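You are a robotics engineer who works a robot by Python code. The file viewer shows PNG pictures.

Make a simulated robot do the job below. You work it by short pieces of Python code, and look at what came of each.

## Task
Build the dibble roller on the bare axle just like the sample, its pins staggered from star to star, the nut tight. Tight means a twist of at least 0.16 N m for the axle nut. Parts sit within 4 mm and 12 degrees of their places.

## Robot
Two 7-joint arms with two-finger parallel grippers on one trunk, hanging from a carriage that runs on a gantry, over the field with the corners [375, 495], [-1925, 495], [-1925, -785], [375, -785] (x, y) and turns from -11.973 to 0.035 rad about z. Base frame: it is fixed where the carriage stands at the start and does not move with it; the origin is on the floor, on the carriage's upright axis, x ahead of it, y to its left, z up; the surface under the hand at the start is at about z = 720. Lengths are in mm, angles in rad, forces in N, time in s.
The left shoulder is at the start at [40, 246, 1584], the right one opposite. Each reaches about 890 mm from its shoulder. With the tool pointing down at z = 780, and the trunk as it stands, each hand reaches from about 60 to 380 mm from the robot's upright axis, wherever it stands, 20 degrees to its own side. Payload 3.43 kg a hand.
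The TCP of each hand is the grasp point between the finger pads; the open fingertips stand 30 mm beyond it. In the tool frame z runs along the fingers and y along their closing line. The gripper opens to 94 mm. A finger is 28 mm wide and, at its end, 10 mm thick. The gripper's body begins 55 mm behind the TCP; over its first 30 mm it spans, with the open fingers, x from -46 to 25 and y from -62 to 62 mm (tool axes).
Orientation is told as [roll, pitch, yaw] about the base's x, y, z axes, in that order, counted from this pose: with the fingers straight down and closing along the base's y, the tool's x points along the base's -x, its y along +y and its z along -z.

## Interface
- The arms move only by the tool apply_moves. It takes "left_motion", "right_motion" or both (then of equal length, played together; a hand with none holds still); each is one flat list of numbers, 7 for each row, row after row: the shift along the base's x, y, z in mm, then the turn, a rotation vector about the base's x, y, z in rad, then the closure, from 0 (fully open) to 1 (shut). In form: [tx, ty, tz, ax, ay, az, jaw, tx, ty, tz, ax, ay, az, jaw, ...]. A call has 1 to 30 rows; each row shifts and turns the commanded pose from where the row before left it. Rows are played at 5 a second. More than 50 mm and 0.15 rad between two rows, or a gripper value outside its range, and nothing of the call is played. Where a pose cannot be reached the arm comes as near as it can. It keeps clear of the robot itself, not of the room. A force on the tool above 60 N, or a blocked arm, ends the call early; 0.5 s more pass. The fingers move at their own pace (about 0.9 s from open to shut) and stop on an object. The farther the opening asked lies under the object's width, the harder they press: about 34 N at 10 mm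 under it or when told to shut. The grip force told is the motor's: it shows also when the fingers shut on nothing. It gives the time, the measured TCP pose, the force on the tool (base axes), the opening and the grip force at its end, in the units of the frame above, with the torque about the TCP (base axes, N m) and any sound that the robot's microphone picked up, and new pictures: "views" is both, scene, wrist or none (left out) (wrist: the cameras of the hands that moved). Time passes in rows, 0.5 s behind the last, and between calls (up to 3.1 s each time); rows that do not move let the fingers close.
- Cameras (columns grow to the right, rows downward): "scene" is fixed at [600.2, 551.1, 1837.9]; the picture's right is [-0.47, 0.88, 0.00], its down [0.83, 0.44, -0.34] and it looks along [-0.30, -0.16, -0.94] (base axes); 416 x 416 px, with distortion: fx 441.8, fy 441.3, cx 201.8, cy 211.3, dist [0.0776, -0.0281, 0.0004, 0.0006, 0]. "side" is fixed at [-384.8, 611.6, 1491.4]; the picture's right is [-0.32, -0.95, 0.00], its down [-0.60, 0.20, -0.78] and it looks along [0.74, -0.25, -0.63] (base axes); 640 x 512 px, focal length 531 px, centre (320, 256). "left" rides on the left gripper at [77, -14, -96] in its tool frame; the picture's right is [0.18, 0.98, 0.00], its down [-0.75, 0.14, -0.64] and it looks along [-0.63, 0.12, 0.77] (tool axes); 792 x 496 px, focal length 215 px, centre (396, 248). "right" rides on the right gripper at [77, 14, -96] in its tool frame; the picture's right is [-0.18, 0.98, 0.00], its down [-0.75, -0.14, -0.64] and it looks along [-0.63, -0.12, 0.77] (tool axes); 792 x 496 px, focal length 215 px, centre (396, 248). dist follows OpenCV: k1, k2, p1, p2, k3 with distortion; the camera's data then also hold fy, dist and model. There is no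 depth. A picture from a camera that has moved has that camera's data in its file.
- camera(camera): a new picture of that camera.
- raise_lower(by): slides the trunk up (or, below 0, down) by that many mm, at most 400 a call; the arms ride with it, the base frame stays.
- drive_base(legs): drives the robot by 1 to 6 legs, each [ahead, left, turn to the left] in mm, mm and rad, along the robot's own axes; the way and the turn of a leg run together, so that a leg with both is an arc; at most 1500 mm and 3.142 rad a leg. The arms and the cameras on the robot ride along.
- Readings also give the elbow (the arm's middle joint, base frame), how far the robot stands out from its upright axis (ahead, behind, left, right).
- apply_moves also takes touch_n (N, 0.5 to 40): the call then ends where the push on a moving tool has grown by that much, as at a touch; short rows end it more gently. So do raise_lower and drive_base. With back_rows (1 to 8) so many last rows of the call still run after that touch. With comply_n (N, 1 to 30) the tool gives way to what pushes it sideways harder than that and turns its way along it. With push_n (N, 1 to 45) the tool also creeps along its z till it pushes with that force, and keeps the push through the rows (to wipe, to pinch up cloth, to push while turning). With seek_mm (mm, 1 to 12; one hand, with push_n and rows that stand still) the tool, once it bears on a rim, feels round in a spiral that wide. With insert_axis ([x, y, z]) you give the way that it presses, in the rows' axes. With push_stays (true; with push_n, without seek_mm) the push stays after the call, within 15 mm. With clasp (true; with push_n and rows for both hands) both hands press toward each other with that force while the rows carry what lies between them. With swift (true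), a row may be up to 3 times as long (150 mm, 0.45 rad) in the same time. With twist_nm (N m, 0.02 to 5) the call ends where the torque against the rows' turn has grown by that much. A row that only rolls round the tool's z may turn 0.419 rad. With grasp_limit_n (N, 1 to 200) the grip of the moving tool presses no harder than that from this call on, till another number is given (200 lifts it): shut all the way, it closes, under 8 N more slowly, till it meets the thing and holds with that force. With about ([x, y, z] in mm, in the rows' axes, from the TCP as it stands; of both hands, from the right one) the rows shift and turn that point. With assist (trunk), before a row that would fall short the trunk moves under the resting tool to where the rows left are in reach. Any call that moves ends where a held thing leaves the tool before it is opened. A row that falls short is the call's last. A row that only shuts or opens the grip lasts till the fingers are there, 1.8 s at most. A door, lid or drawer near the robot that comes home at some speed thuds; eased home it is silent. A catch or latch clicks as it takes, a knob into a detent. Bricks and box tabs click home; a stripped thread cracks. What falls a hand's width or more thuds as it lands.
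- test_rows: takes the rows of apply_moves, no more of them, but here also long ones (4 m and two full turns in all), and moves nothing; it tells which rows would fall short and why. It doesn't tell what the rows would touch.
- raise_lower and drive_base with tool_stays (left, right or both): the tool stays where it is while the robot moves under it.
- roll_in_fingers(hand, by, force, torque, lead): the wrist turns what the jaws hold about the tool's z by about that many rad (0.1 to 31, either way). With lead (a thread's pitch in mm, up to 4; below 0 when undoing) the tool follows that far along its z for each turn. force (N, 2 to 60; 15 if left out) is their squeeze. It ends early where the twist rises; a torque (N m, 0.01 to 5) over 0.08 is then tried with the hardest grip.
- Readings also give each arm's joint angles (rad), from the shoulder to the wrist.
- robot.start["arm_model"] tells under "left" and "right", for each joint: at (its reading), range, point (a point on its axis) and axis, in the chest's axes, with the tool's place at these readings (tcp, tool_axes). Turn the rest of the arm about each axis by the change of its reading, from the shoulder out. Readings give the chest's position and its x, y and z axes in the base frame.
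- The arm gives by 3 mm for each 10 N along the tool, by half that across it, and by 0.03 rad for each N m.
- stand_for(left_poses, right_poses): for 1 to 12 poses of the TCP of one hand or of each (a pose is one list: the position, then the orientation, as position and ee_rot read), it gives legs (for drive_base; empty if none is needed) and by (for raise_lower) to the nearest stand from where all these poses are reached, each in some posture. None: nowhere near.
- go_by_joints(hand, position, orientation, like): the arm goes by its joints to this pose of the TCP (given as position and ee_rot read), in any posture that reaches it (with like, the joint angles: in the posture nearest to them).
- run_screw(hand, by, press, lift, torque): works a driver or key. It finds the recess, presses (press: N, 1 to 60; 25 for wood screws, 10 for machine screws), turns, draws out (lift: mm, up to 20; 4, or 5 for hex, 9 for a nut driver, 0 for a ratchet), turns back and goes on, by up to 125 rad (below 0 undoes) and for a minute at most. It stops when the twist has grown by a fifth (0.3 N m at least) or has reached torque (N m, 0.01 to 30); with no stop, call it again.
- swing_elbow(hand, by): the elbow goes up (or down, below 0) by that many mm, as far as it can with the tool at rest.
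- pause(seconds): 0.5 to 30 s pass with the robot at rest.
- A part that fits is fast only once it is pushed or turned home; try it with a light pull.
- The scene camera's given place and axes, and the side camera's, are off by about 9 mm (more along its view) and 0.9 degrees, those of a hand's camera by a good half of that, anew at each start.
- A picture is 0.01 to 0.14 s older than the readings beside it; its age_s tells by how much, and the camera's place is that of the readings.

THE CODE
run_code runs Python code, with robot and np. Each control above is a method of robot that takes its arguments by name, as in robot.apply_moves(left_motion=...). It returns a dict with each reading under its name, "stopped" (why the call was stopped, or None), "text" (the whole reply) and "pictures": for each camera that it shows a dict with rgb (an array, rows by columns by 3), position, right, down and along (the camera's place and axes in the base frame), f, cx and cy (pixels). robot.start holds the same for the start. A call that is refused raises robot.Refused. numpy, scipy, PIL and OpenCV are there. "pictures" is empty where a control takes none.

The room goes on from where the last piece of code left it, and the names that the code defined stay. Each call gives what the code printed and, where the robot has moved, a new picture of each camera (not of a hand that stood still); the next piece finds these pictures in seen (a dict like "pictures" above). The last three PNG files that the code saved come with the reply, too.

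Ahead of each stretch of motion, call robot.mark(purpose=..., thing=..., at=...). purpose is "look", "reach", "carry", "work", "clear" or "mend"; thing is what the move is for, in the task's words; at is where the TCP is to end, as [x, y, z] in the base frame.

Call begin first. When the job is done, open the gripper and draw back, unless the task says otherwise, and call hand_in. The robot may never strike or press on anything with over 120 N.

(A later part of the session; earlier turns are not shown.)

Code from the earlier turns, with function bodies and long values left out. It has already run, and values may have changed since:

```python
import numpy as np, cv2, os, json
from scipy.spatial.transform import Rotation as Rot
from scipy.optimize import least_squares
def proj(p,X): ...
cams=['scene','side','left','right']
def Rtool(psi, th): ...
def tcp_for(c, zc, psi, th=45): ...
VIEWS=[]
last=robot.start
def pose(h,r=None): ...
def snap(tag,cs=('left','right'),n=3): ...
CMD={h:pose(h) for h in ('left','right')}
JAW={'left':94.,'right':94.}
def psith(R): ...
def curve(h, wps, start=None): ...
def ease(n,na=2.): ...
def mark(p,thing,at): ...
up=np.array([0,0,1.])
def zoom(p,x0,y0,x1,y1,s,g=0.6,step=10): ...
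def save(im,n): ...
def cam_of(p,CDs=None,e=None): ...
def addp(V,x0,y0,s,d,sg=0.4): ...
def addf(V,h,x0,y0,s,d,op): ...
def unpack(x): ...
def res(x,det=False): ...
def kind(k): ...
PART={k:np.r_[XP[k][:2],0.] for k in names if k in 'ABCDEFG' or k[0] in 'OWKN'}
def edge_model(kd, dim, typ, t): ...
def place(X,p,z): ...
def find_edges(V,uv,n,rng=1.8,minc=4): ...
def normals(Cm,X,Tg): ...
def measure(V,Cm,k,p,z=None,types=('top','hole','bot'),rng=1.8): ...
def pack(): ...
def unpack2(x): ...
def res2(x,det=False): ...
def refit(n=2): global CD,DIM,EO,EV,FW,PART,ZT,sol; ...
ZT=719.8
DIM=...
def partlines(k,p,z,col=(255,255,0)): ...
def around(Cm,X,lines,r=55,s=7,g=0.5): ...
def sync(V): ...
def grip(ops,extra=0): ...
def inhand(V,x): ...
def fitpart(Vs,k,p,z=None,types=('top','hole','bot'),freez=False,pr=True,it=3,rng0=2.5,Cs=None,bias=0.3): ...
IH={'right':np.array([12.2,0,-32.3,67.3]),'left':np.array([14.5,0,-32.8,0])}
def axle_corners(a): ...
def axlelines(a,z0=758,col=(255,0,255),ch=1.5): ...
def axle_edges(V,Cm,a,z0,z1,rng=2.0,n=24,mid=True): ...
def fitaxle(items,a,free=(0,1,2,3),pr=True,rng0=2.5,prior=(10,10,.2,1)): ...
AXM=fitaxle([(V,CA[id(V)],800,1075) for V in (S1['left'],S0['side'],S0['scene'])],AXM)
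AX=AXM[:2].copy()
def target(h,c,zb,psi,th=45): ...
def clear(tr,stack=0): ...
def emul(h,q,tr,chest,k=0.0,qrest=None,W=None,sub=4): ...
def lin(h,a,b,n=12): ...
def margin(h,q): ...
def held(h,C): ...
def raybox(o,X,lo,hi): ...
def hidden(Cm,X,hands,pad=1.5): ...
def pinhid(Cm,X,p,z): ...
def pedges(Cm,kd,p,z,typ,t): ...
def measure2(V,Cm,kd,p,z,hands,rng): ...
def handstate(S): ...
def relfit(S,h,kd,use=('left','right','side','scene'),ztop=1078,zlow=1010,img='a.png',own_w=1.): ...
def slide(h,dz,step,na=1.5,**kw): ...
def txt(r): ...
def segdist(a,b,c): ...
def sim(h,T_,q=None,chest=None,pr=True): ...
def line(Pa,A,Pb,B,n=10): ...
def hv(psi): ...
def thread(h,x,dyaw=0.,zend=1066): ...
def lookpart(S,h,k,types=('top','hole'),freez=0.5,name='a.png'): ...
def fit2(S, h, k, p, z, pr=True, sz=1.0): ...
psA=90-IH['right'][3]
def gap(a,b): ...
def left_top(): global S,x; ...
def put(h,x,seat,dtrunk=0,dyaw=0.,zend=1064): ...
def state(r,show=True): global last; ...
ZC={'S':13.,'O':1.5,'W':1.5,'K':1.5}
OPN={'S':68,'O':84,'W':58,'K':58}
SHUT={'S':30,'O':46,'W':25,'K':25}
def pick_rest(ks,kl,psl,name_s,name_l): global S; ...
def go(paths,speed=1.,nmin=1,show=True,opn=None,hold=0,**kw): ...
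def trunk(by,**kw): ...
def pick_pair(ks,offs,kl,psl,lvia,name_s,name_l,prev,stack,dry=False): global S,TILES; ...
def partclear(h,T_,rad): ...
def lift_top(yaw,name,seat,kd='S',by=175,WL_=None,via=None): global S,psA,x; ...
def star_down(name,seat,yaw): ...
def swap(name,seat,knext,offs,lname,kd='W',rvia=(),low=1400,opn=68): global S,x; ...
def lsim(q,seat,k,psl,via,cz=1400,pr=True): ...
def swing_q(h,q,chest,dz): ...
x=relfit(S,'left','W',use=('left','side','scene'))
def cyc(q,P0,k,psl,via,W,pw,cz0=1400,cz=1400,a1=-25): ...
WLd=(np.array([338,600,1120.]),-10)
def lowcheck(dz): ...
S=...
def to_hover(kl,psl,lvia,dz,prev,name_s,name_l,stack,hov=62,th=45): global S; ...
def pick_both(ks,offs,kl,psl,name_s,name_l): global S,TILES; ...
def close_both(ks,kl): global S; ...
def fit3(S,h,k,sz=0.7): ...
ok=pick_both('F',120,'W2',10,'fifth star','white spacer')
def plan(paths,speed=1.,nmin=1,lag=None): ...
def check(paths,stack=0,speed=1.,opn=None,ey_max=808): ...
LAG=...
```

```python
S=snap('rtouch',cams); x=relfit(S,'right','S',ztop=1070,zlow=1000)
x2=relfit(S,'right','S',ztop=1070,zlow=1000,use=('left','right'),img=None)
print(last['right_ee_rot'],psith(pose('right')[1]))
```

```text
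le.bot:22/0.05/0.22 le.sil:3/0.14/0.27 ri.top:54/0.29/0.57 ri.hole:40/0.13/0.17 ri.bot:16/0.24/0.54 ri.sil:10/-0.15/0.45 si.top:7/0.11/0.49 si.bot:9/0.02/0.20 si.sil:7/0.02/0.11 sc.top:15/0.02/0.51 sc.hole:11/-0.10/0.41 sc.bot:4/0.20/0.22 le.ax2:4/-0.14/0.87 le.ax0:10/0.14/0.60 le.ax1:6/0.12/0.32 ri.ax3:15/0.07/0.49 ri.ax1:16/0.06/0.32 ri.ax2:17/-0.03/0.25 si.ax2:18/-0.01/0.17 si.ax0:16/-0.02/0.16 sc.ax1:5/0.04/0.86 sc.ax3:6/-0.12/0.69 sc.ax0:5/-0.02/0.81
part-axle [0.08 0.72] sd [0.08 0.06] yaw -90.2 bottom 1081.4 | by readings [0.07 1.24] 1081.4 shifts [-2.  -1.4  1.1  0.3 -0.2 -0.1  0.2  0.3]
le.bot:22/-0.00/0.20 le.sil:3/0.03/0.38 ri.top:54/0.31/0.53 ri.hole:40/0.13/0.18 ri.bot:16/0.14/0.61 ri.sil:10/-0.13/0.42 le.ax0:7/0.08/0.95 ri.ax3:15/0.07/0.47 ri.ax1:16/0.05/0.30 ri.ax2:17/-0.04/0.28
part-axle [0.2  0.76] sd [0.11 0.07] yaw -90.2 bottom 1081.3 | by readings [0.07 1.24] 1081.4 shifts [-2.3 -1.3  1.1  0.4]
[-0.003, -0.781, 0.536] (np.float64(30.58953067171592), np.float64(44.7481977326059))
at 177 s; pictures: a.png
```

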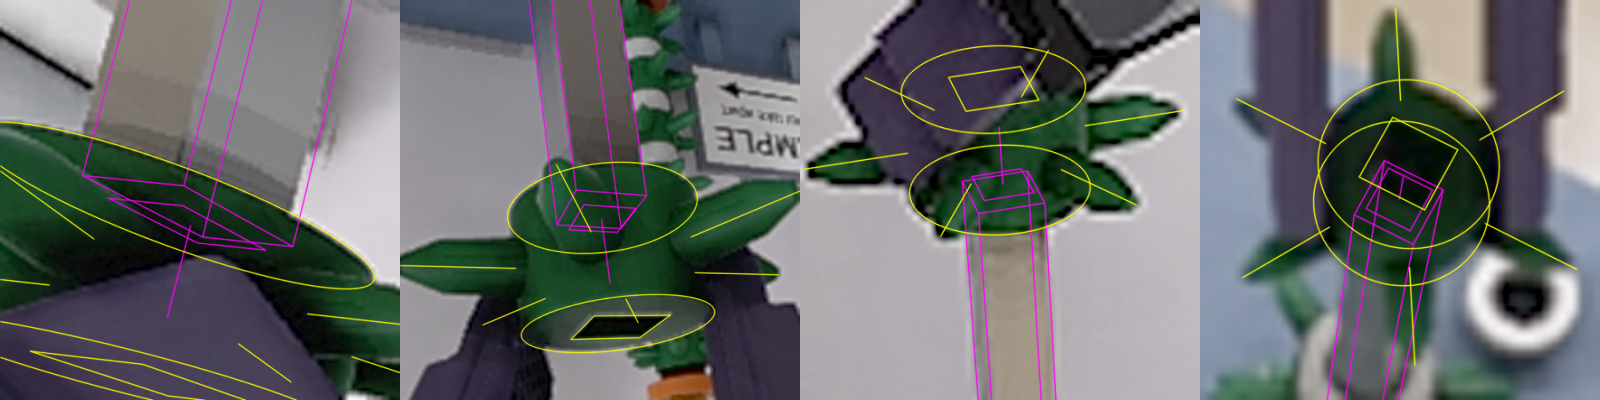

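```python
def rethread(h,x,zend=1064,gain=1.0):
    d=np.r_[-(x[:2]-AXM[:2])*gain,0]; c=float(np.clip(1-JAW[h]/94,0,1)); dz=zend-x[3]-1.5; n=int(np.ceil(abs(dz)/4))
    rows=[np.r_[d*0.5+up*1.5,0,0,0,c],np.r_[d*0.5,0,0,0,c]]+[np.r_[up*dz/n,0,0,0,c]]*n
    P_,R=CMD[h]; r=state(robot.apply_moves(**{h+'_motion':[float(v) for v in np.ravel(rows)]},touch_n=5))
    CMD[h]=pose(h) if r['stopped'] else (P_+d+up*(dz+1.5),R)
    return not r['stopped']
sync({'right':S['right']}); mark('mend','fifth star, caught on the edge of the axle',target('right',AX,950,psA))
ok=rethread('right',x)
if ok:
    mark('carry','fifth star',target('right',AX,950,psA))
    r=slide('right',951-1064,24); print('bottom',pose('right')[0][2]+IH['right'][2])
    if not r['stopped'] and np.linalg.norm(r['right_ft_force'])<5:
        LAG={'left':3}
        print(swap('fifth star',950,'D',-120,'fifth spacer',low=1400)); LAG={}
        print(lowcheck(175))
```

```text
t=179  l [335.6, 598.8, 1119.8] F[-0.1, 0.5, -0.1] op35.4/34 | r [324.2, 448.8, 1104.7] F[-0.5, 0.0, -0.2] op40.3/34 elL 811.5 trunk 1574.9
t=180  l [335.5, 598.7, 1119.8] F[-0.4, 1.0, 0.3] op35.4/34 | r [323.3, 449.7, 992.5] F[-0.4, 0.0, -1.2] op40.3/34 elL 811.5 trunk 1574.8
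bottom 949.8943574299622
right {'axle': 12, 'sample': 255, 'white': 147, 'table': 248}
left {'axle': 14, 'sample': 180, 'white': 485, 'table': 369}
hands 113
  sim right margin 0.76 err 0.0 elbow y 24..101  forearm-axle 98 white 286 end q [ 0.06  0.65 -0.8   1.53  0.46 -0.88  1.04] [ -39.   33. 1294.]
  sim left margin 0.50 err 0.0 elbow y 767..812  forearm-axle 1000 white 610 end q [-0.03  0.22 -0.71  1.92  0.07 -0.99  0.19] [ -65.  767. 1239.]
t=184  l [321.7, 461.2, 1139.8] F[0.2, -0.6, 0.0] op35.4/34 | r [359.7, 119.0, 1002.7] F[0.4, -0.2, -0.1] op68.3/0 elL 764.4 trunk 1575.0
le.top:56/0.08/0.41 le.hole:56/0.18/0.18 le.bot:25/0.21/0.17 le.sil:34/0.10/0.50 si.top:9/0.00/0.33 si.hole:6/0.10/0.30 si.bot:7/0.04/0.30 si.sil:3/-0.27/0.21 sc.top:12/0.21/0.45 sc.hole:10/0.23/0.52 sc.bot:6/0.26/0.12 le.ax2:20/-0.12/0.20 le.ax0:19/0.10/0.17 le.ax1:20/-0.00/0.15 si.ax2:20/0.05/0.15 si.ax0:9/0.03/0.16 sc.ax1:10/-0.06/0.57 sc.ax3:19/0.35/0.49 sc.ax0:8/-0.31/0.88
part-axle [-0.94  1.61] sd [0.27 0.11] yaw -29.9 bottom 1108.2 | by readings [-1.28  0.88] 1107.8 shifts [-0.8 -0.9 -0.1 -0.2 -0.  -0.4]
True
right {'axle': 203, 'sample': 450, 'white': 36, 'table': 13}
  sim right margin 0.93 err 0.0 elbow y 50..69  forearm-axle 229 white 112 end q [ 0.1   0.53 -0.82  1.26  0.46 -0.7   1.06] [ -28.   70. 1100.]
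True
at 184 s; pictures: scene, right, left, side, a.png
```

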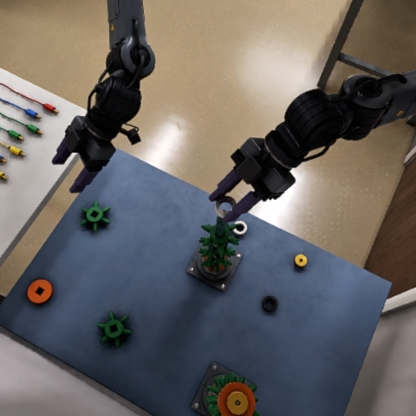

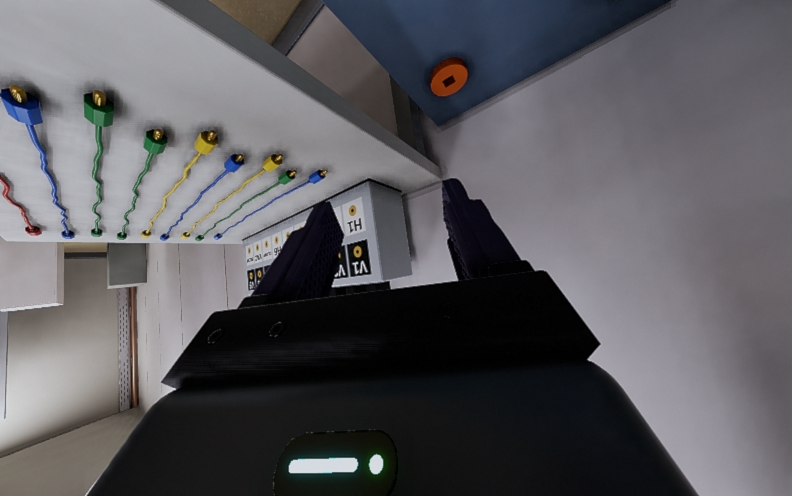

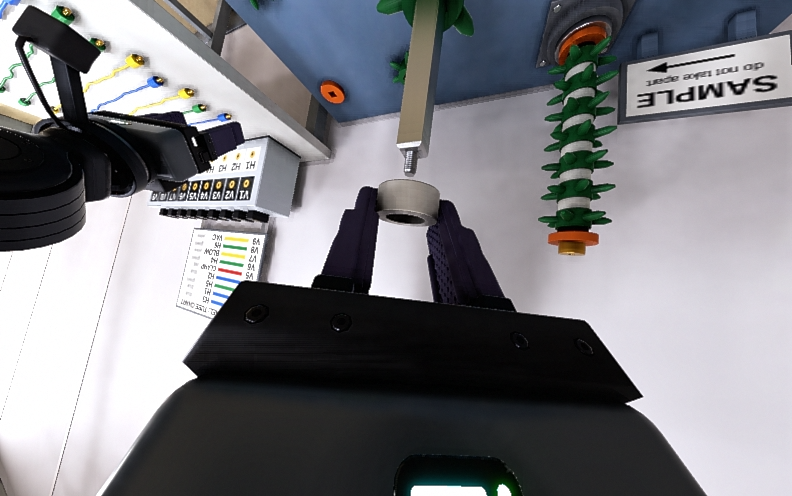

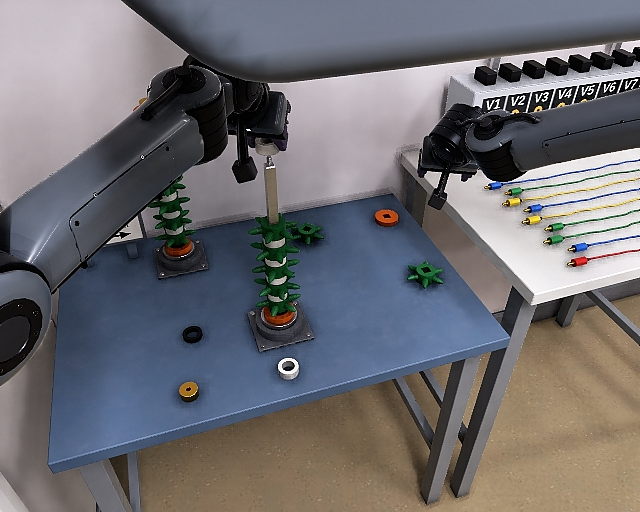

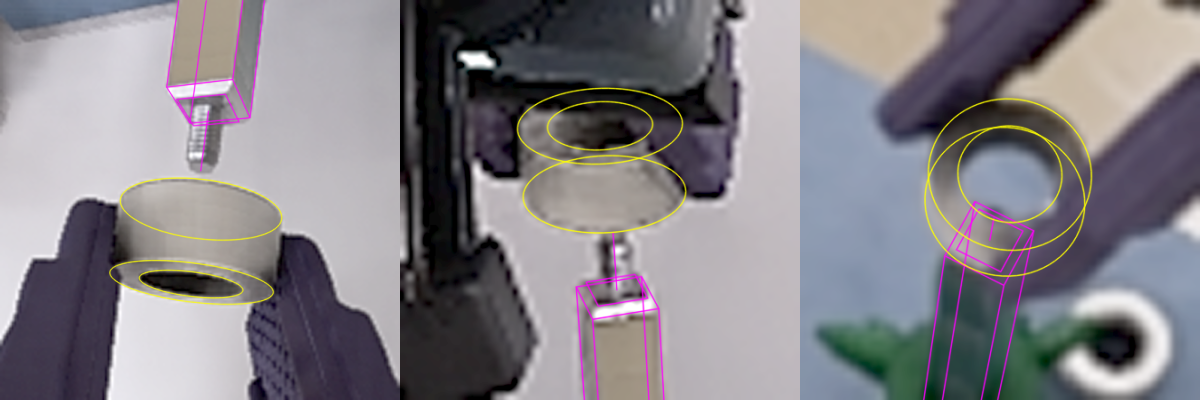

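```python
def thread2(h,kd,x,dyaw=0.,zend=1064,use=cams):
    global S
    d=np.r_[-(x[:2]-AXM[:2]),0]; c=float(np.clip(1-JAW[h]/94,0,1)); dz=1089.5-x[3]; P_,R=CMD[h]
    Rw=Rtool(psith(R)[0]+dyaw,45); rv=Rot.from_matrix(Rw@R.T).as_rotvec(); d=d-(Rw-R)@Rtool(0,45).T@IH[h][:3]*[1,1,0]
    rows=[np.r_[d*a+up*dz*b,rv*a,c] for a,b in((.55,.2),(.45,.35),(0,.3),(0,.15))]
    r=state(robot.apply_moves(**{h+'_motion':[float(v) for v in np.ravel(rows)]},touch_n=5))
    if r['stopped']: return False
    S=snap('mid',use); sync({h:S[h]}); x2=relfit(S,h,kd,ztop=1070,zlow=1020,use=use)
    e=x2[:2]-AXM[:2]
    if np.linalg.norm(e)>2.5: return False
    d=np.r_[-e*0.85,0]; dz=zend-x2[3]; n=max(3,int(np.ceil((abs(dz)-3)/5))); P_,R=CMD[h]
    rows=[np.r_[d+up*-3,0,0,0,c]]+[np.r_[up*(dz+3)/n,0,0,0,c]]*n
    r=state(robot.apply_moves(**{h+'_motion':[float(v) for v in np.ravel(rows)]},touch_n=5))
    CMD[h]=pose(h) if r['stopped'] else (P_+d+up*dz,R); return not r['stopped']
def put2(h,kd,x,seat,dyaw=0.,use=cams):
    zend=max(1064,seat+1.2)
    if not thread2(h,kd,x,dyaw,zend,use): return False
    if np.linalg.norm(last[h+'_ft_force'])>4: return False
    if seat+1.2-zend<-0.5:
        r=slide(h,seat+1.2-zend,24)
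        if r['stopped'] or np.linalg.norm(r[h+'_ft_force'])>5: return False
    print('bottom',pose(h)[0][2]+IH[h][2],'seat',seat); return True
sync({'left':S['left']}); mark('carry','fifth spacer',target('left',AX,976,-30))
ok=put2('left','W',x,976,use=('left','side','scene'))
if ok: ok=to_hover('W1',-12,[],175,'fifth spacer','sixth star','white spacer',976); print(ok)
if ok: ok=pick_both('D',-120,'W1',-12,'sixth star','white spacer'); print(ok)
```

```text
t=185  l [322.9, 460.1, 1120.6] F[-1.0, -0.1, -0.3] op35.4/34 | r [359.7, 119.1, 1002.9] F[-0.3, 0.2, -0.3] op68.3/0 elL 763.7 trunk 1575.0
le.top:55/-0.06/0.39 le.hole:56/0.13/0.17 le.bot:23/0.39/0.36 le.sil:37/0.09/0.54 si.top:8/0.17/0.16 si.bot:7/-0.04/0.42 si.sil:4/-0.08/0.06 sc.top:10/0.29/0.24 sc.hole:12/0.37/0.43 sc.bot:5/0.13/0.17 le.ax2:20/-0.16/0.25 le.ax0:19/0.01/0.22 le.ax1:20/0.12/0.19 si.ax2:20/0.02/0.16 sc.ax1:9/-0.42/0.58 sc.ax3:16/0.12/0.49 sc.ax0:5/0.59/0.38
part-axle [-0.07 -0.39] sd [0.28 0.11] yaw -29.6 bottom 1089.6 | by readings [0.29 0.08] 1088.5 shifts [ 1.5 -1.6 -0.2 -0.2 -0.2 -0.3]
t=187  l [323.0, 458.6, 1094.5] F[0.7, -0.2, -0.1] op35.4/34 | r [359.6, 119.2, 1002.8] F[0.5, -0.5, 0.1] op68.3/0 elL 767.3 trunk 1574.9
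t=188  l [323.5, 459.5, 1008.0] F[-0.6, 0.4, -0.6] op35.4/34 | r [359.7, 119.1, 1002.9] F[-0.2, 0.5, -0.2] op68.3/0 elL 747.8 trunk 1575.0
bottom 975.8778386758801 seat 976
left {'axle': 5, 'sample': 225, 'white': 418, 'table': 238}
  sim left margin 0.53 err 0.0 elbow y 733..769  forearm-axle 101 white 502 end q [-0.28  0.13 -0.89  1.6   0.66 -0.51  0.06] [-154.  734. 1244.]
  sim left margin 0.48 err 0.0 elbow y 716..726  forearm-axle 205 white 423 end q [-0.23  0.08 -0.87  1.35  0.58 -0.36  0.18] [-136.  717. 1065.]
left {'axle': 52, 'sample': 324, 'white': 395, 'table': 2}
t=190  l [207.4, 470.0, 988.1] F[0.2, -0.6, 0.3] op58.4/0 | r [359.7, 119.3, 1002.8] F[0.1, 0.0, 0.3] op68.3/0 elL 731.6 trunk 1575.0
t=192  l [207.8, 468.5, 814.7] F[0.3, 0.0, 0.8] op58.4/0 | r [361.2, 119.1, 828.1] F[0.1, 0.1, 0.3] op68.3/0 elL 733.8 trunk 1399.2
True
  D ok [370.6 116.4] yaw 91.4 z 720.1 in hand [  10.6    1.8 -107.9  119.6] top:60/0.48 hole:32/0.20 bot:7/0.21 sil:17/0.17
  W1 ok [219.7 467.1] yaw -4.4 z 718.1 in hand [ 11.7   1.3 -96.8   7.8] top:64/0.20 hole:44/0.15 bot:11/0.23 sil:29/0.22
t=194  l [208.1, 471.4, 751.6] F[0.1, -0.2, 0.2] op58.4/0 | r [361.7, 121.4, 763.6] F[-0.1, 0.2, 1.1] op68.3/0 elL 715.0 trunk 1399.5
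  D ok [370.3 116.2] yaw 91.3 z 720.1 in hand [ 11.2  -1.3 -43.4 120. ] top:63/0.32 hole:40/0.25 bot:4/0.18 sil:13/0.23
  W1 ok [220.6 468.2] yaw -4.4 z 719.4 in hand [ 12.6   0.5 -32.2   7.7] top:62/0.27 hole:56/0.14 bot:13/0.29 sil:36/0.35
t=195  l [208.0, 471.9, 751.5] F[0.1, 1.1, 2.8] op33.2/27 | r [360.1, 121.8, 763.6] F[-0.7, 0.2, -0.2] op40.8/34 elL 715.9 trunk 1399.5
  D ok [371.1 115.4] yaw 92.4 z 719.9 in hand [ 13.3  -0.6 -43.8 121.1] top:58/0.42 hole:40/0.26 bot:4/0.30 sil:8/0.32
IH {'right': array([ 13.285,   0.   , -43.775, 120.591]), 'left': array([ 12.574,   0.   , -32.234,   0.   ])}
True
at 195 s; pictures: scene, right, left, side, a.png, b.png
```

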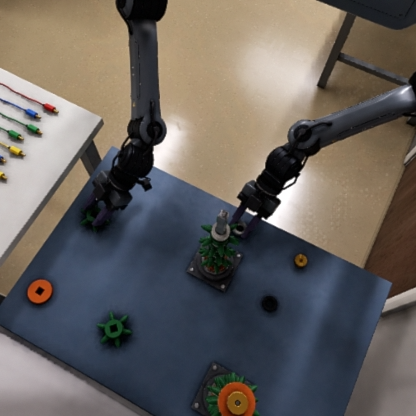

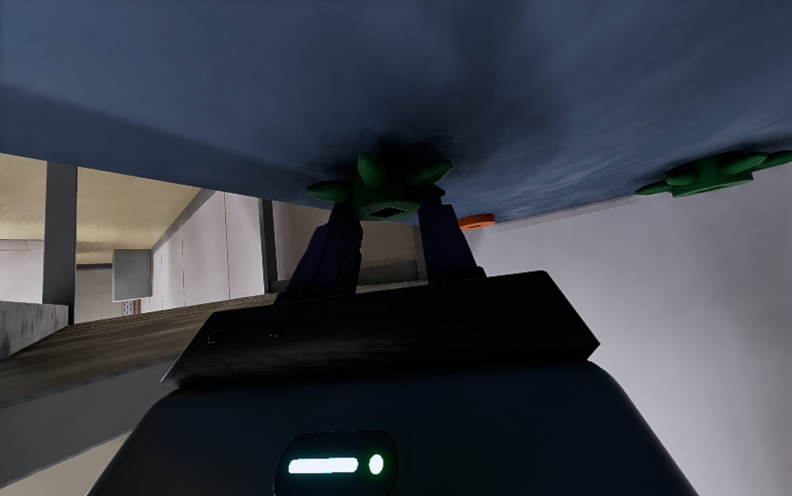

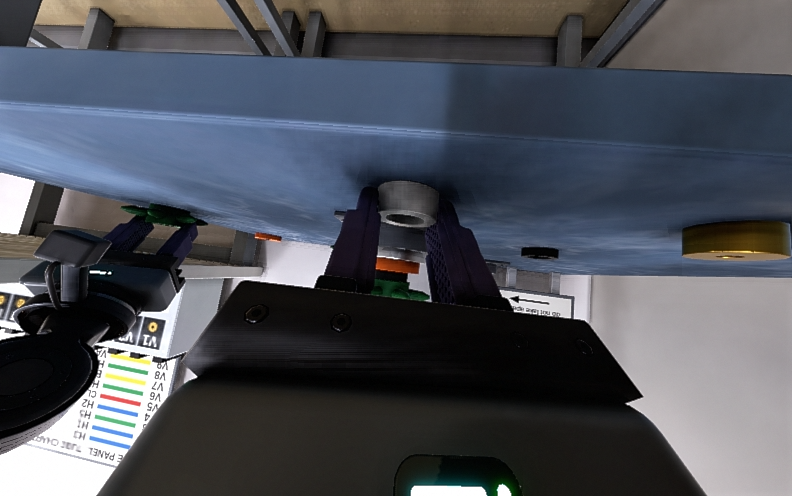

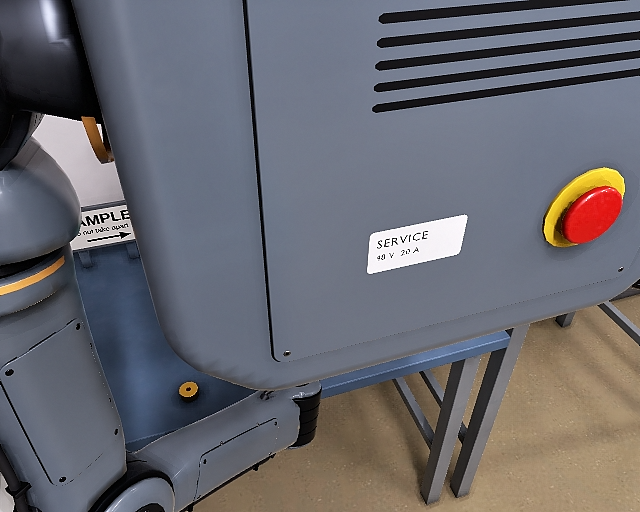

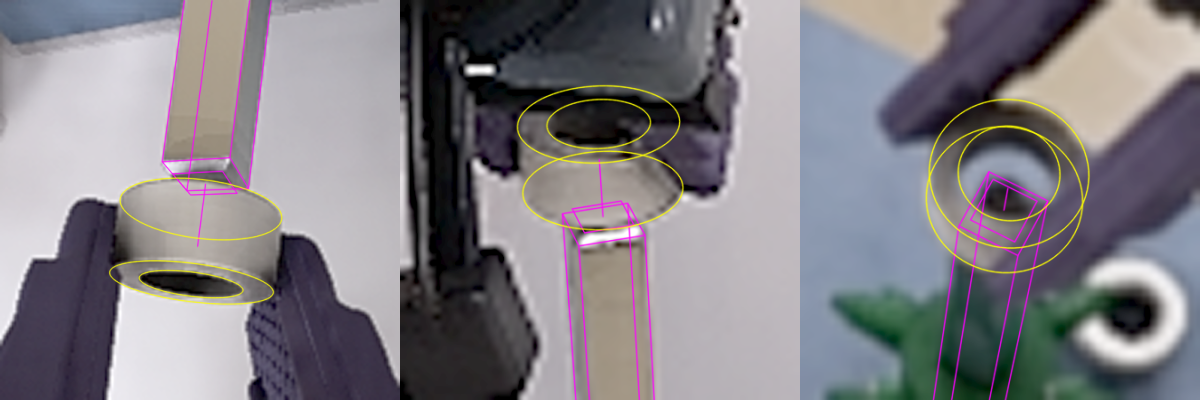

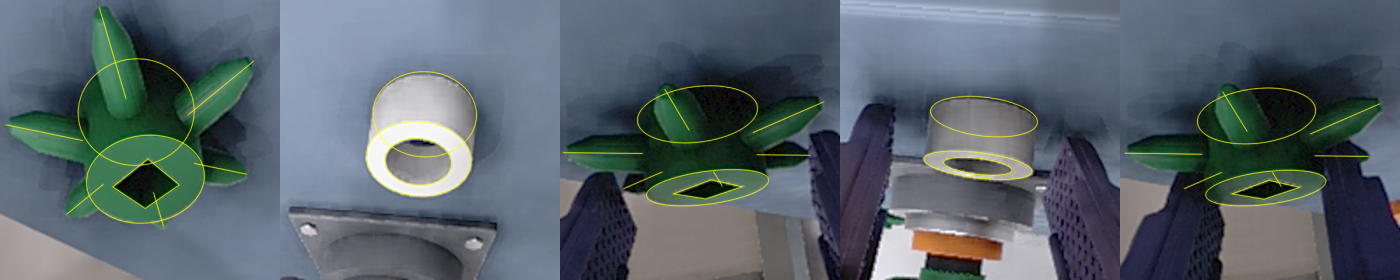

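```python
print(lift_top(0,'sixth star',993,WL_=WLd,via=[(np.array([235,590,1040.]),-8,45,25)]))
```

```text
t=198  l [207.6, 470.8, 926.6] F[1.0, -1.0, -0.4] op33.3/27 | r [359.8, 122.2, 937.0] F[1.2, -0.1, 0.6] op40.2/34 elL 716.8 trunk 1575.2
psA 59.40922940577019 part clear 8.0
right {'axle': 24, 'sample': 240, 'white': 105, 'table': 195}
left {'axle': 44, 'sample': 180, 'white': 420, 'table': 180}
hands 81
  sim right margin 0.49 err 0.0 elbow y -41..61  forearm-axle 228 white 237 end q [ 0.45  0.64 -0.94  1.87 -0.69 -0.52  0.88] [  63.   40. 1325.]
  sim left margin 0.50 err 0.0 elbow y 720..816  forearm-axle 195 white 476 end q [-0.15  0.35 -0.55  1.97  0.24 -0.93  0.27] [-101.  814. 1251.]
t=201  l [337.3, 599.6, 1119.2] F[-0.7, -0.2, -0.5] op33.3/27 | r [326.2, 442.2, 1148.9] F[-0.2, 0.0, -0.3] op40.2/34 elL 811.6 trunk 1575.0
le.top:4/0.12/0.15 le.bot:25/0.07/0.17 le.sil:6/0.19/0.28 ri.top:53/0.23/0.52 ri.hole:40/0.06/0.25 ri.bot:17/0.45/0.31 ri.sil:5/0.07/0.21 si.bot:12/0.03/0.19 sc.top:12/-0.17/0.44 sc.hole:11/0.11/0.53 sc.bot:4/0.24/0.25 le.ax2:19/-0.08/0.27 le.ax0:20/0.11/0.39 le.ax1:20/-0.02/0.45 ri.ax3:20/0.05/0.17 ri.ax1:20/-0.24/0.11 ri.ax2:20/0.21/0.28 si.ax2:20/0.02/0.15 si.ax0:20/-0.04/0.20 sc.ax1:7/-0.40/0.56 sc.ax3:7/0.08/0.73
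part-axle [ 0.32 -2.19] sd [0.06 0.07] yaw 179.6 bottom 1105.5 | by readings [-0.03  0.21] 1105.4 shifts [-1.2  0.7  2.6  0.2 -0.1 -0.4  0.2 -0.3]
True
at 201 s; pictures: scene, right, left, side, a.png
```

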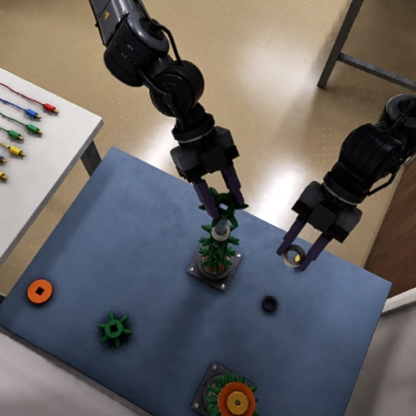

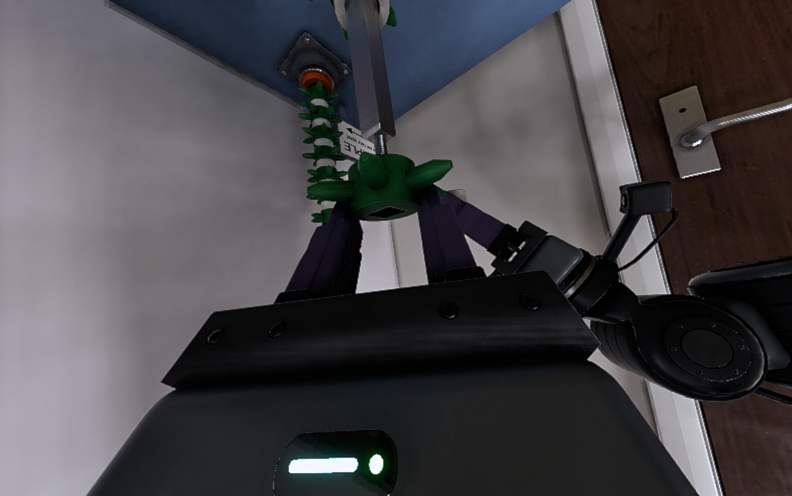

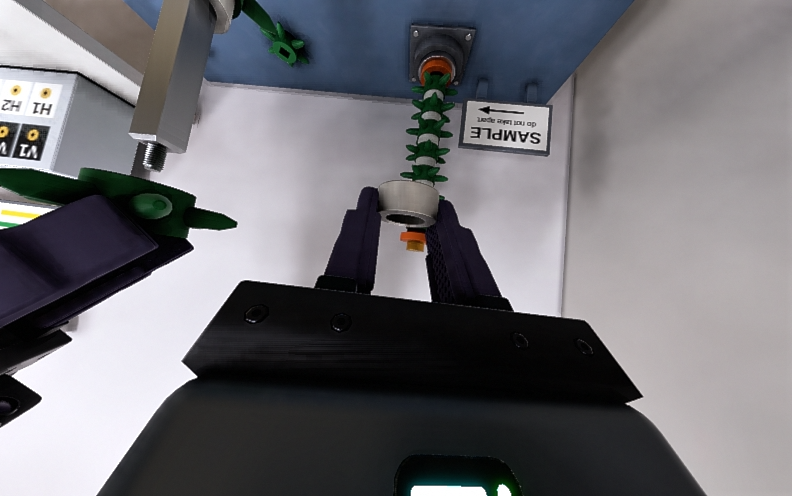

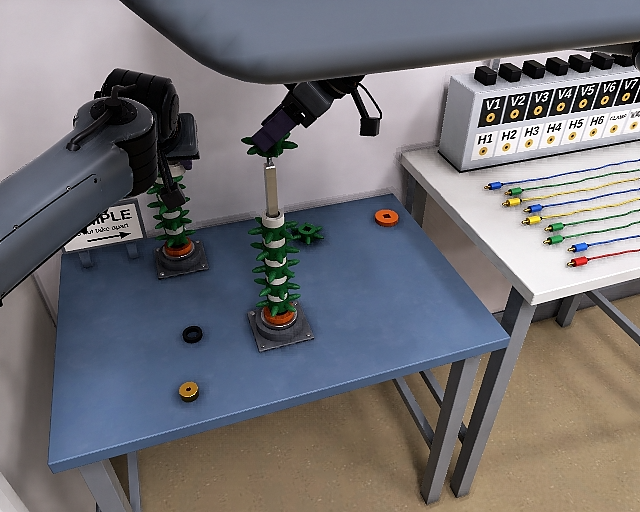

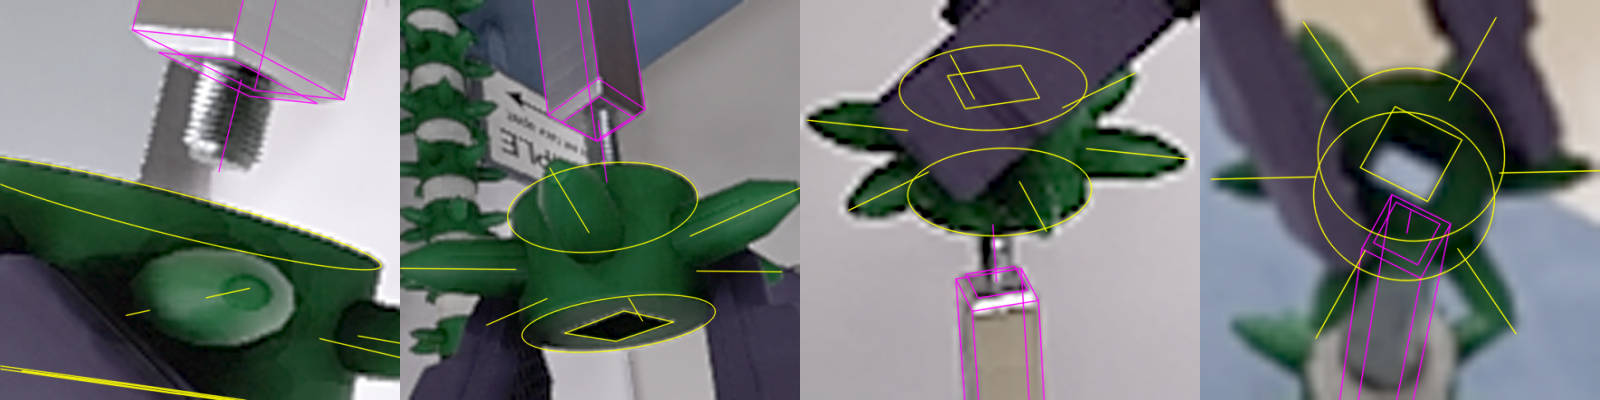

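```python
cl=cam_of(S['left']); p,z=held('left',cl); xw,_=fit2(S,'left','W1',p,z,sz=0.5); ih=inhand(S['left'],xw); IH['left'][0]=ih[0]
def star_down2(name,seat,yaw,kd='S'):
    sync({'right':S['right']}); mark('carry',name,target('right',AX,seat,psA))
    dy=(yaw-np.degrees(x[2])+45)%90-45
    return put2('right',kd,x,seat,dyaw=float(np.clip(0.7*dy,-3,3)))
if star_down2('sixth star',993,0):
    LAG={'left':4}
    print(swap('sixth star',993,'G',-60,'sixth spacer',rvia=[(400,300,1080,20)],low=1330)); LAG={}
    print(lowcheck(245))
```

```text
W1 [351.9 598.4] yaw -9.8 z 1087.0 in hand [ 14.5   0.7 -32.4  -0. ] top:45/-0.39/0.43 hole:56/-0.15/0.24 bot:21/0.06/0.62 sil:31/0.12/0.30
t=202  l [337.1, 599.5, 1119.1] F[0.1, -0.3, 0.5] op33.3/27 | r [326.4, 443.7, 1132.3] F[-0.1, 0.3, -0.7] op40.2/34 elL 811.6 trunk 1575.0
sc.top:13/-0.25/0.59 sc.hole:11/0.64/0.26 sc.bot:3/0.05/0.16 si.bot:10/0.04/0.13 le.top:5/0.31/0.20 le.bot:25/0.15/0.38 le.sil:5/0.22/0.36 ri.top:52/0.26/0.47 ri.hole:40/0.05/0.24 ri.bot:17/0.08/0.63 ri.sil:5/-0.12/0.21 sc.ax1:4/0.25/0.45 sc.ax3:6/0.11/0.62 sc.ax0:4/-0.67/0.65 si.ax2:20/0.01/0.16 si.ax0:18/-0.01/0.14 le.ax2:18/-0.21/0.34 le.ax0:16/0.06/0.28 le.ax1:20/0.10/0.34 ri.ax3:17/-0.08/0.10 ri.ax1:17/-0.07/0.12 ri.ax2:20/0.16/0.27
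part-axle [-0.24  0.06] sd [0.07 0.08] yaw 180.1 bottom 1089.9 | by readings [-0.74  1.24] 1089.2 shifts [ 1.1 -0.4 -0.2 -0.4 -1.2 -0.2  1.2 -0.8]
t=204  l [337.2, 599.5, 1119.2] F[0.5, 1.6, 0.8] op33.3/28 | r [327.4, 444.1, 1107.5] F[-0.6, 0.3, -0.6] op40.2/34 elL 811.6 trunk 1575.0
t=205  l [337.3, 599.6, 1119.3] F[0.2, 0.1, -0.9] op33.3/27 | r [326.8, 443.1, 1036.2] F[0.4, 1.2, -0.8] op40.2/34 elL 811.6 trunk 1575.0
bottom 992.4254947133553 seat 993
right {'axle': 19, 'sample': 193, 'white': 318, 'table': 292}
left {'axle': 15, 'sample': 180, 'white': 486, 'table': 369}
hands 106
  sim right margin 0.53 err 0.0 elbow y 0..199  forearm-axle 1000 white 380 end q [ 0.66  0.13 -0.88  0.87  0.17 -0.84  0.95] [ 145.  200. 1320.]
  sim left margin 0.50 err 0.0 elbow y 769..813  forearm-axle 1000 white 609 end q [-0.03  0.23 -0.72  1.92  0.09 -0.98  0.19] [ -66.  770. 1240.]
t=209  l [320.5, 461.3, 1138.0] F[-0.6, 0.5, 0.7] op33.3/27 | r [583.5, 317.9, 1074.0] F[0.3, 0.5, -0.4] op68.2/0 elL 768.0 trunk 1575.3
le.top:50/-0.04/0.39 le.hole:56/0.08/0.23 le.bot:25/0.21/0.36 le.sil:18/0.35/0.24 si.top:11/-0.09/0.35 si.hole:4/-0.18/0.28 si.bot:7/0.06/0.24 si.sil:4/-0.40/0.20 sc.top:9/0.19/0.43 sc.hole:15/0.01/0.41 sc.bot:4/0.59/0.44 le.ax2:19/-0.07/0.36 le.ax0:18/-0.13/0.43 le.ax1:17/0.04/0.25 si.ax2:20/0.07/0.14 si.ax0:7/0.09/0.16 sc.ax1:13/-0.30/0.50 sc.ax3:16/-0.03/0.54 sc.ax0:9/0.04/0.68
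part-axle [-1.29  0.47] sd [0.29 0.11] yaw -30.0 bottom 1104.9 | by readings [-0.47  0.11] 1106.2 shifts [ 0.4  2.2 -0.1 -0.7 -0.2  2.2]
True
right {'axle': 85, 'sample': 193, 'white': 236, 'table': 13}
  sim right margin 0.32 err 0.0 elbow y 221..265  forearm-axle 75 white 252 end q [ 0.76 -0.06 -0.92  0.36  0.19 -0.54  1.02] [ 166.  266. 1099.]
True
at 209 s; pictures: scene, right, left, side, a.png
```

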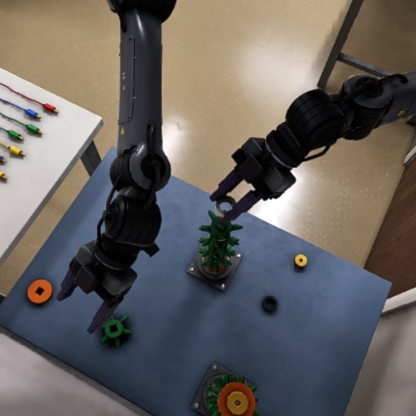

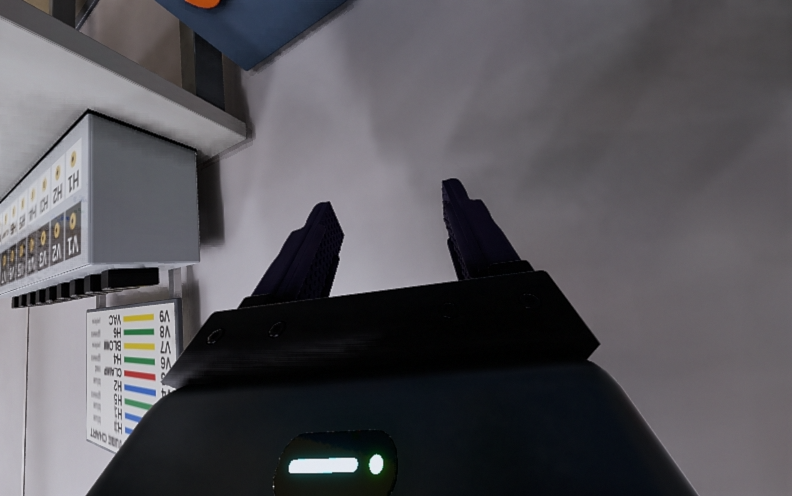

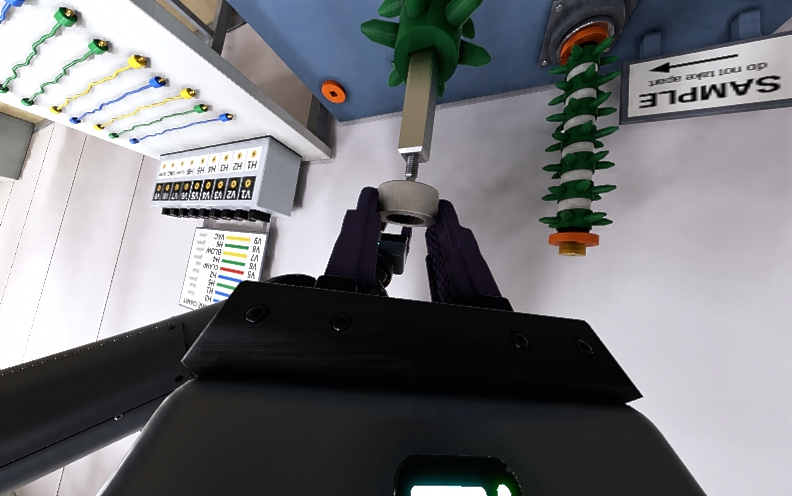

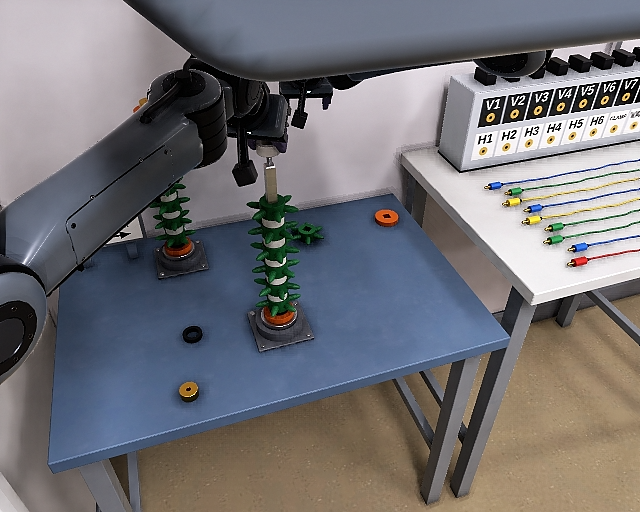

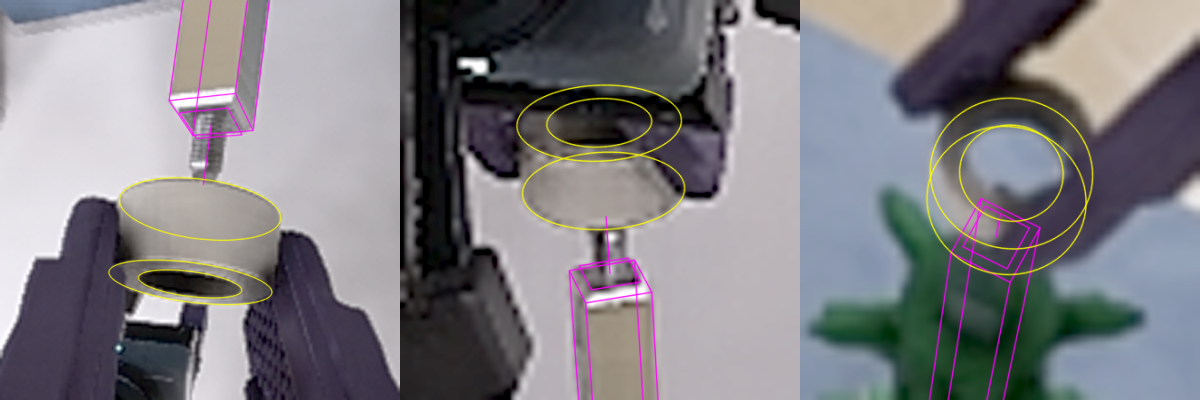

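```python
def relfit(S,h,kd,use=('left','right','side','scene'),ztop=1078,zlow=1010,img='a.png',own_w=1.,axz=True):
    Cs={c:cam_of(S[c]) for c in use if c in S}; hands=handstate(S); p,z=held(h,Cs[h]); p0,z0=p.copy(),z; n=len(Cs)
    sp=np.array([1.5 if c in('left','right') else 0.12 for c in Cs]); s0=np.array([{'scene':(0,-0.2),'side':(-0.1,-0.2)}.get(c,(0,0)) for c in Cs],float)
    x=np.r_[p,z,s0.ravel()]; zlow=max(zlow,STACK+12)
    for it in range(4):
        M=[];A=[]
        for i,(c,Cm) in enumerate(Cs.items()):
            Cq=dict(Cm); Cq['cx']=Cm['cx']+x[4+2*i]; Cq['cy']=Cm['cy']+x[5+2*i]; rng=(3.0,2.0,1.5,1.3)[it]*(0.7 if c in('scene','side') else 1)
            M+=[(i,Cm,m) for m in measure2(S[c],Cq,kd,x[:3],x[3],hands,rng)]
            if c=='scene' or zlow>ztop-4: continue
            K=axle_corners(AXM)
            for _,j,zs,mm,nn in axle_edges(S[c],Cq,AXM,zlow,ztop,rng,n=int(np.clip((ztop-zlow)/2,6,20))):
                X=np.c_[np.tile(K[j],(len(zs),1)),zs]; ok=~hidden(Cq,X,hands)
                o=Cm['position']; tt=(x[3]+5-o[2])/(X[:,2]-o[2]); Y=o+(X-o)*tt[:,None]
                ok&=~((tt<1)&(tt>0)&(np.linalg.norm(Y[:,:2]-x[:2],axis=1)<(46 if kd=='S' else DIM[kd][1]+3)))
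                if ok.sum()>2: A.append((i,proj(Cm,X[ok])-mm[ok],nn[ok],j))
        def f(y,raw=False):
            sh=y[4:].reshape(-1,2); r=[];lab=[]
            for i,Cm,(typ,t,m,nn) in M:
                e=((proj(Cm,pedges(Cm,kd,y[:3],y[3],typ,t)[0])+sh[i]-m)*nn).sum(1)
                if raw: r.append(e); lab.append((Cm['cam'],typ)); continue
                if typ=='sil':
                    sg=np.sign(t); b=(e*sg).mean() if abs(sg.mean())<0.8 else 0; e=e-0.7*b*sg
                else: e=e-0.6*e.mean()
                r.append(e/0.3*(own_w if Cm['cam']==h else 1))
            for i,d,nn,j in A:
                e=((d+sh[i])*nn).sum(1); r.append(e if raw else e/0.4); lab.append((list(Cs)[i],'ax%d'%j))
            if raw: return r,lab
            return np.r_[np.concatenate(r),(y[:2]-p0[:2])/3,(y[2]-p0[2])/(0.05 if kd in 'SO' else 1e-4),(y[3]-z0)/0.7,((sh-s0)/sp[:,None]).ravel()]
        so=least_squares(f,x,loss='soft_l1',x_scale='jac'); x=so.x
    sd=np.sqrt(np.diag(np.linalg.inv(so.jac.T@so.jac)))
    r,lab=f(x,True); print(' '.join('%s.%s:%d/%.1f'%(l[0][:2],l[1],len(e),np.sqrt((e**2).mean())) for l,e in zip(lab,r)))
    print('part-axle',(x[:2]-AXM[:2]).round(2),'sd',sd[:2].round(2),'yaw %.1f'%np.degrees(x[2]),'bottom %.1f'%x[3],'| by readings',(p0[:2]-AXM[:2]).round(2),'%.1f'%z0,'shifts',x[4:].round(1))
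    if img:
        T_=[]
        for i,(c,Cm) in enumerate(Cs.items()):
            Cq=dict(Cm); Cq['cx']=Cm['cx']+x[4+2*i]; Cq['cy']=Cm['cy']+x[5+2*i]
            sc=Cm['f']/np.linalg.norm(Cm['position']-np.r_[x[:2],x[3]]); rr=int(np.clip(sc*48,20,100))
            T_.append(cv2.resize(around(Cq,np.r_[x[:2],x[3]-3],axlelines(AXM,ch=2,z0=STACK)+partlines('A' if kd=='S' else kd,x[:3],x[3]),r=rr,s=400//rr/2+1,g=0.6),(400,400),interpolation=cv2.INTER_AREA))
        save(np.hstack(T_),img)
    return x[:4]
STACK=1019
x=relfit(S,'left','W',use=('left','side','scene'))
Vp=[v for v in VIEWS if v['tag']=='ltop' and v['cam']=='left']; Vq=[v for v in VIEWS if v['tag']=='rtop' and v['cam']=='right']
save(np.hstack([zoom(Vp[-2],365,170,455,235,5,0.8),zoom(Vp[-1],365,170,455,235,5,0.8),zoom([v for v in VIEWS if v['tag']=='mid' and v['cam']=='right'][-1],420,175,510,240,5,0.6)]),'b.png')
```

```text
le.top:52/0.4 le.hole:56/0.3 le.bot:23/0.4 le.sil:18/0.4 si.top:10/0.2 si.hole:4/0.3 si.bot:7/0.4 si.sil:4/0.4 sc.top:10/0.3 sc.hole:16/0.3 sc.bot:4/0.1 le.ax2:20/0.2 le.ax0:18/0.2 le.ax1:20/0.2 si.ax2:19/0.2 si.ax0:4/0.1
part-axle [-2.1   0.72] sd [0.26 0.09] yaw -30.0 bottom 1105.7 | by readings [-0.47  0.11] 1106.2 shifts [ 0.5  1.2 -0.1 -0.3  0.  -0.7]
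at 209 s; pictures: a.png, b.png
```

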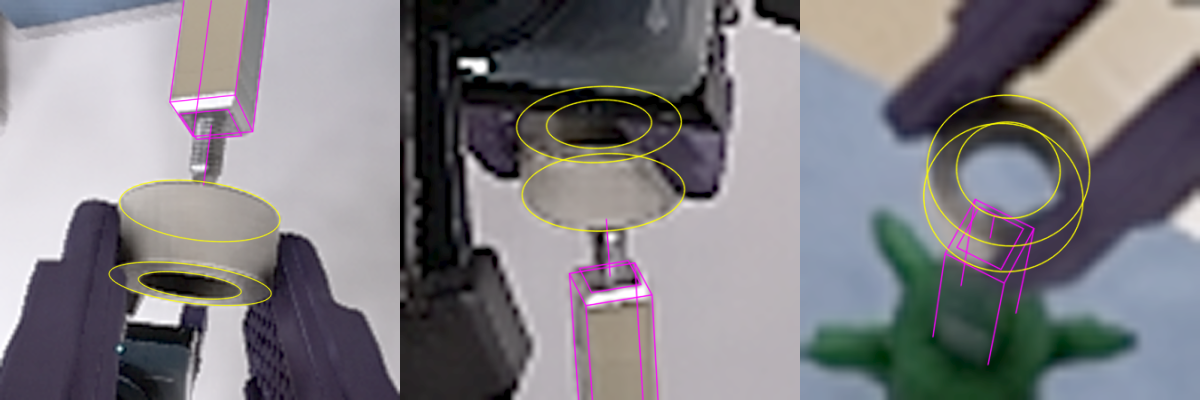

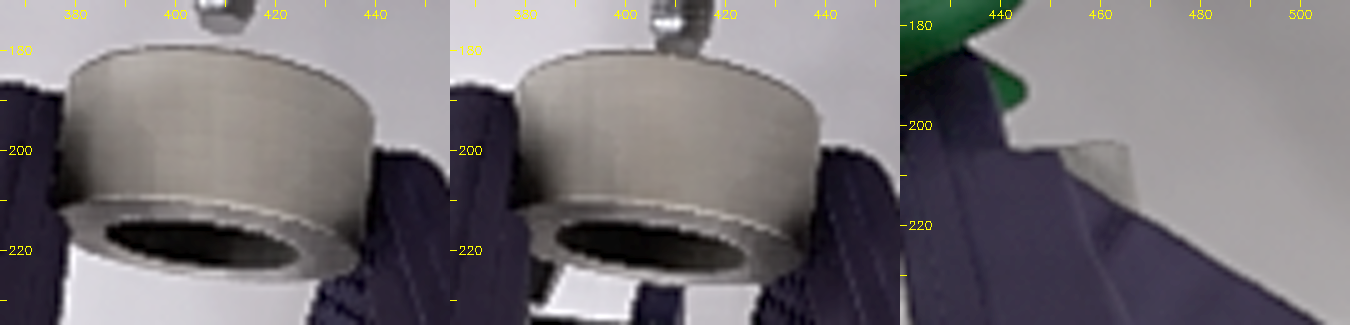

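```python
sync({'left':S['left']}); IH['left'][0]=13.5; mark('carry','sixth spacer',target('left',AX,1019,-30))
ok=put2('left','W',x,1019,use=('left','side','scene'))
if ok: STACK=1036; ok=to_hover('K2',3,[(265,560,1075,-5)],245,'sixth spacer','seventh star','black ring',1019); print(ok)
if ok: ok=pick_both('G',-60,'K2',3,'seventh star','black ring'); print(ok)
```

```text
t=210  l [322.6, 460.5, 1122.6] F[0.6, -0.7, -0.6] op33.3/27 | r [583.7, 317.7, 1074.1] F[-0.4, -0.5, 0.8] op68.2/0 elL 765.0 trunk 1575.3
le.top:50/0.4 le.hole:56/0.3 le.bot:24/0.4 le.sil:14/0.5 si.top:10/0.2 si.bot:6/0.5 si.sil:4/0.4 sc.top:10/0.3 sc.hole:11/0.3 sc.bot:5/0.1 le.ax2:19/0.2 le.ax0:19/0.2 le.ax1:19/0.2 si.ax2:19/0.2
part-axle [ 2.31 -0.33] sd [0.37 0.17] yaw -30.0 bottom 1089.4 | by readings [ 1.19 -0.41] 1090.0 shifts [-0.5  0.6 -0.2 -0.2  0.8 -1.6]
t=212  l [320.3, 459.9, 1095.2] F[1.5, -0.9, 0.5] op33.3/28 | r [584.0, 317.6, 1074.3] F[-0.8, 1.1, 0.2] op68.2/0 elL 767.6 trunk 1575.3
t=212  l [320.3, 459.3, 1053.2] F[1.6, -0.5, 0.6] op33.3/27 | r [584.0, 317.5, 1074.4] F[0.1, 0.9, 0.0] op68.2/0 elL 759.2 trunk 1575.3
bottom 1020.9661670740011 seat 1019
left {'axle': 7, 'sample': 172, 'white': 439, 'table': 306}
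  sim left margin 0.57 err 0.0 elbow y 767..800  forearm-axle 1000 white 561 end q [-0.12  0.26 -0.6   1.75  0.52 -0.81  0.23] [ -93.  783. 1243.]
  sim left margin 0.62 err 0.0 elbow y 769..776  forearm-axle 143 white 531 end q [-0.1   0.22 -0.6   1.54  0.45 -0.65  0.31] [-87. 770. 995.]
left {'axle': 69, 'sample': 172, 'white': 534, 'table': 2}
t=215  l [350.6, 621.0, 1058.9] F[-0.3, -0.1, -0.2] op58.1/0 | r [583.8, 317.8, 1074.2] F[0.2, 0.2, -0.4] op68.2/0 elL 783.1 trunk 1575.2
t=219  l [349.0, 621.4, 814.3] F[0.2, -0.5, 0.1] op58.1/0 | r [584.4, 318.2, 829.2] F[0.8, 0.1, -0.9] op68.2/0 elL 786.9 trunk 1330.5
True
  G ok [593.4 316.4] yaw 45.4 z 719.9 in hand [   9.7    0.2 -109.9   60.6] top:62/0.52 hole:32/0.25 bot:4/0.39 sil:15/0.18
  K2 ok [360.9 621.5] yaw 6.6 z 719.1 in hand [ 11.8  -0.1 -95.7   3.7] top:63/0.49 hole:43/0.41 bot:25/0.17 sil:16/0.35
t=221  l [349.4, 621.1, 752.3] F[0.2, -0.9, -0.1] op58.1/0 | r [581.8, 318.0, 763.2] F[0.0, 0.7, 0.0] op68.2/0 elL 771.1 trunk 1330.5
  G ok [593.5 315.6] yaw 45.3 z 719.9 in hand [ 12.1   1.3 -43.5  60. ] top:61/0.46 hole:40/0.16 bot:4/0.13 sil:12/0.28
  K2 ok [360.9 621. ] yaw 6.6 z 719.9 in hand [ 11.7  -0.3 -32.    3.7] top:61/0.42 hole:56/0.30 bot:25/0.32 sil:22/0.17
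t=222  l [349.2, 621.1, 752.3] F[0.4, -0.1, -0.1] op35.5/34 | r [581.9, 318.0, 763.3] F[-0.7, 0.3, 0.5] op40.1/34 elL 770.7 trunk 1330.5
  G ok [594.3 313.9] yaw 44.6 z 719.7 in hand [ 13.2  -0.2 -43.9  59.2] top:55/0.37 hole:40/0.21 bot:5/0.13 sil:3/0.36
IH {'right': array([ 13.171,   0.   , -43.894,  59.649]), 'left': array([ 11.737,   0.   , -31.966,   0.   ])}
True
at 222 s; pictures: scene, right, left, side, a.png, b.png
```

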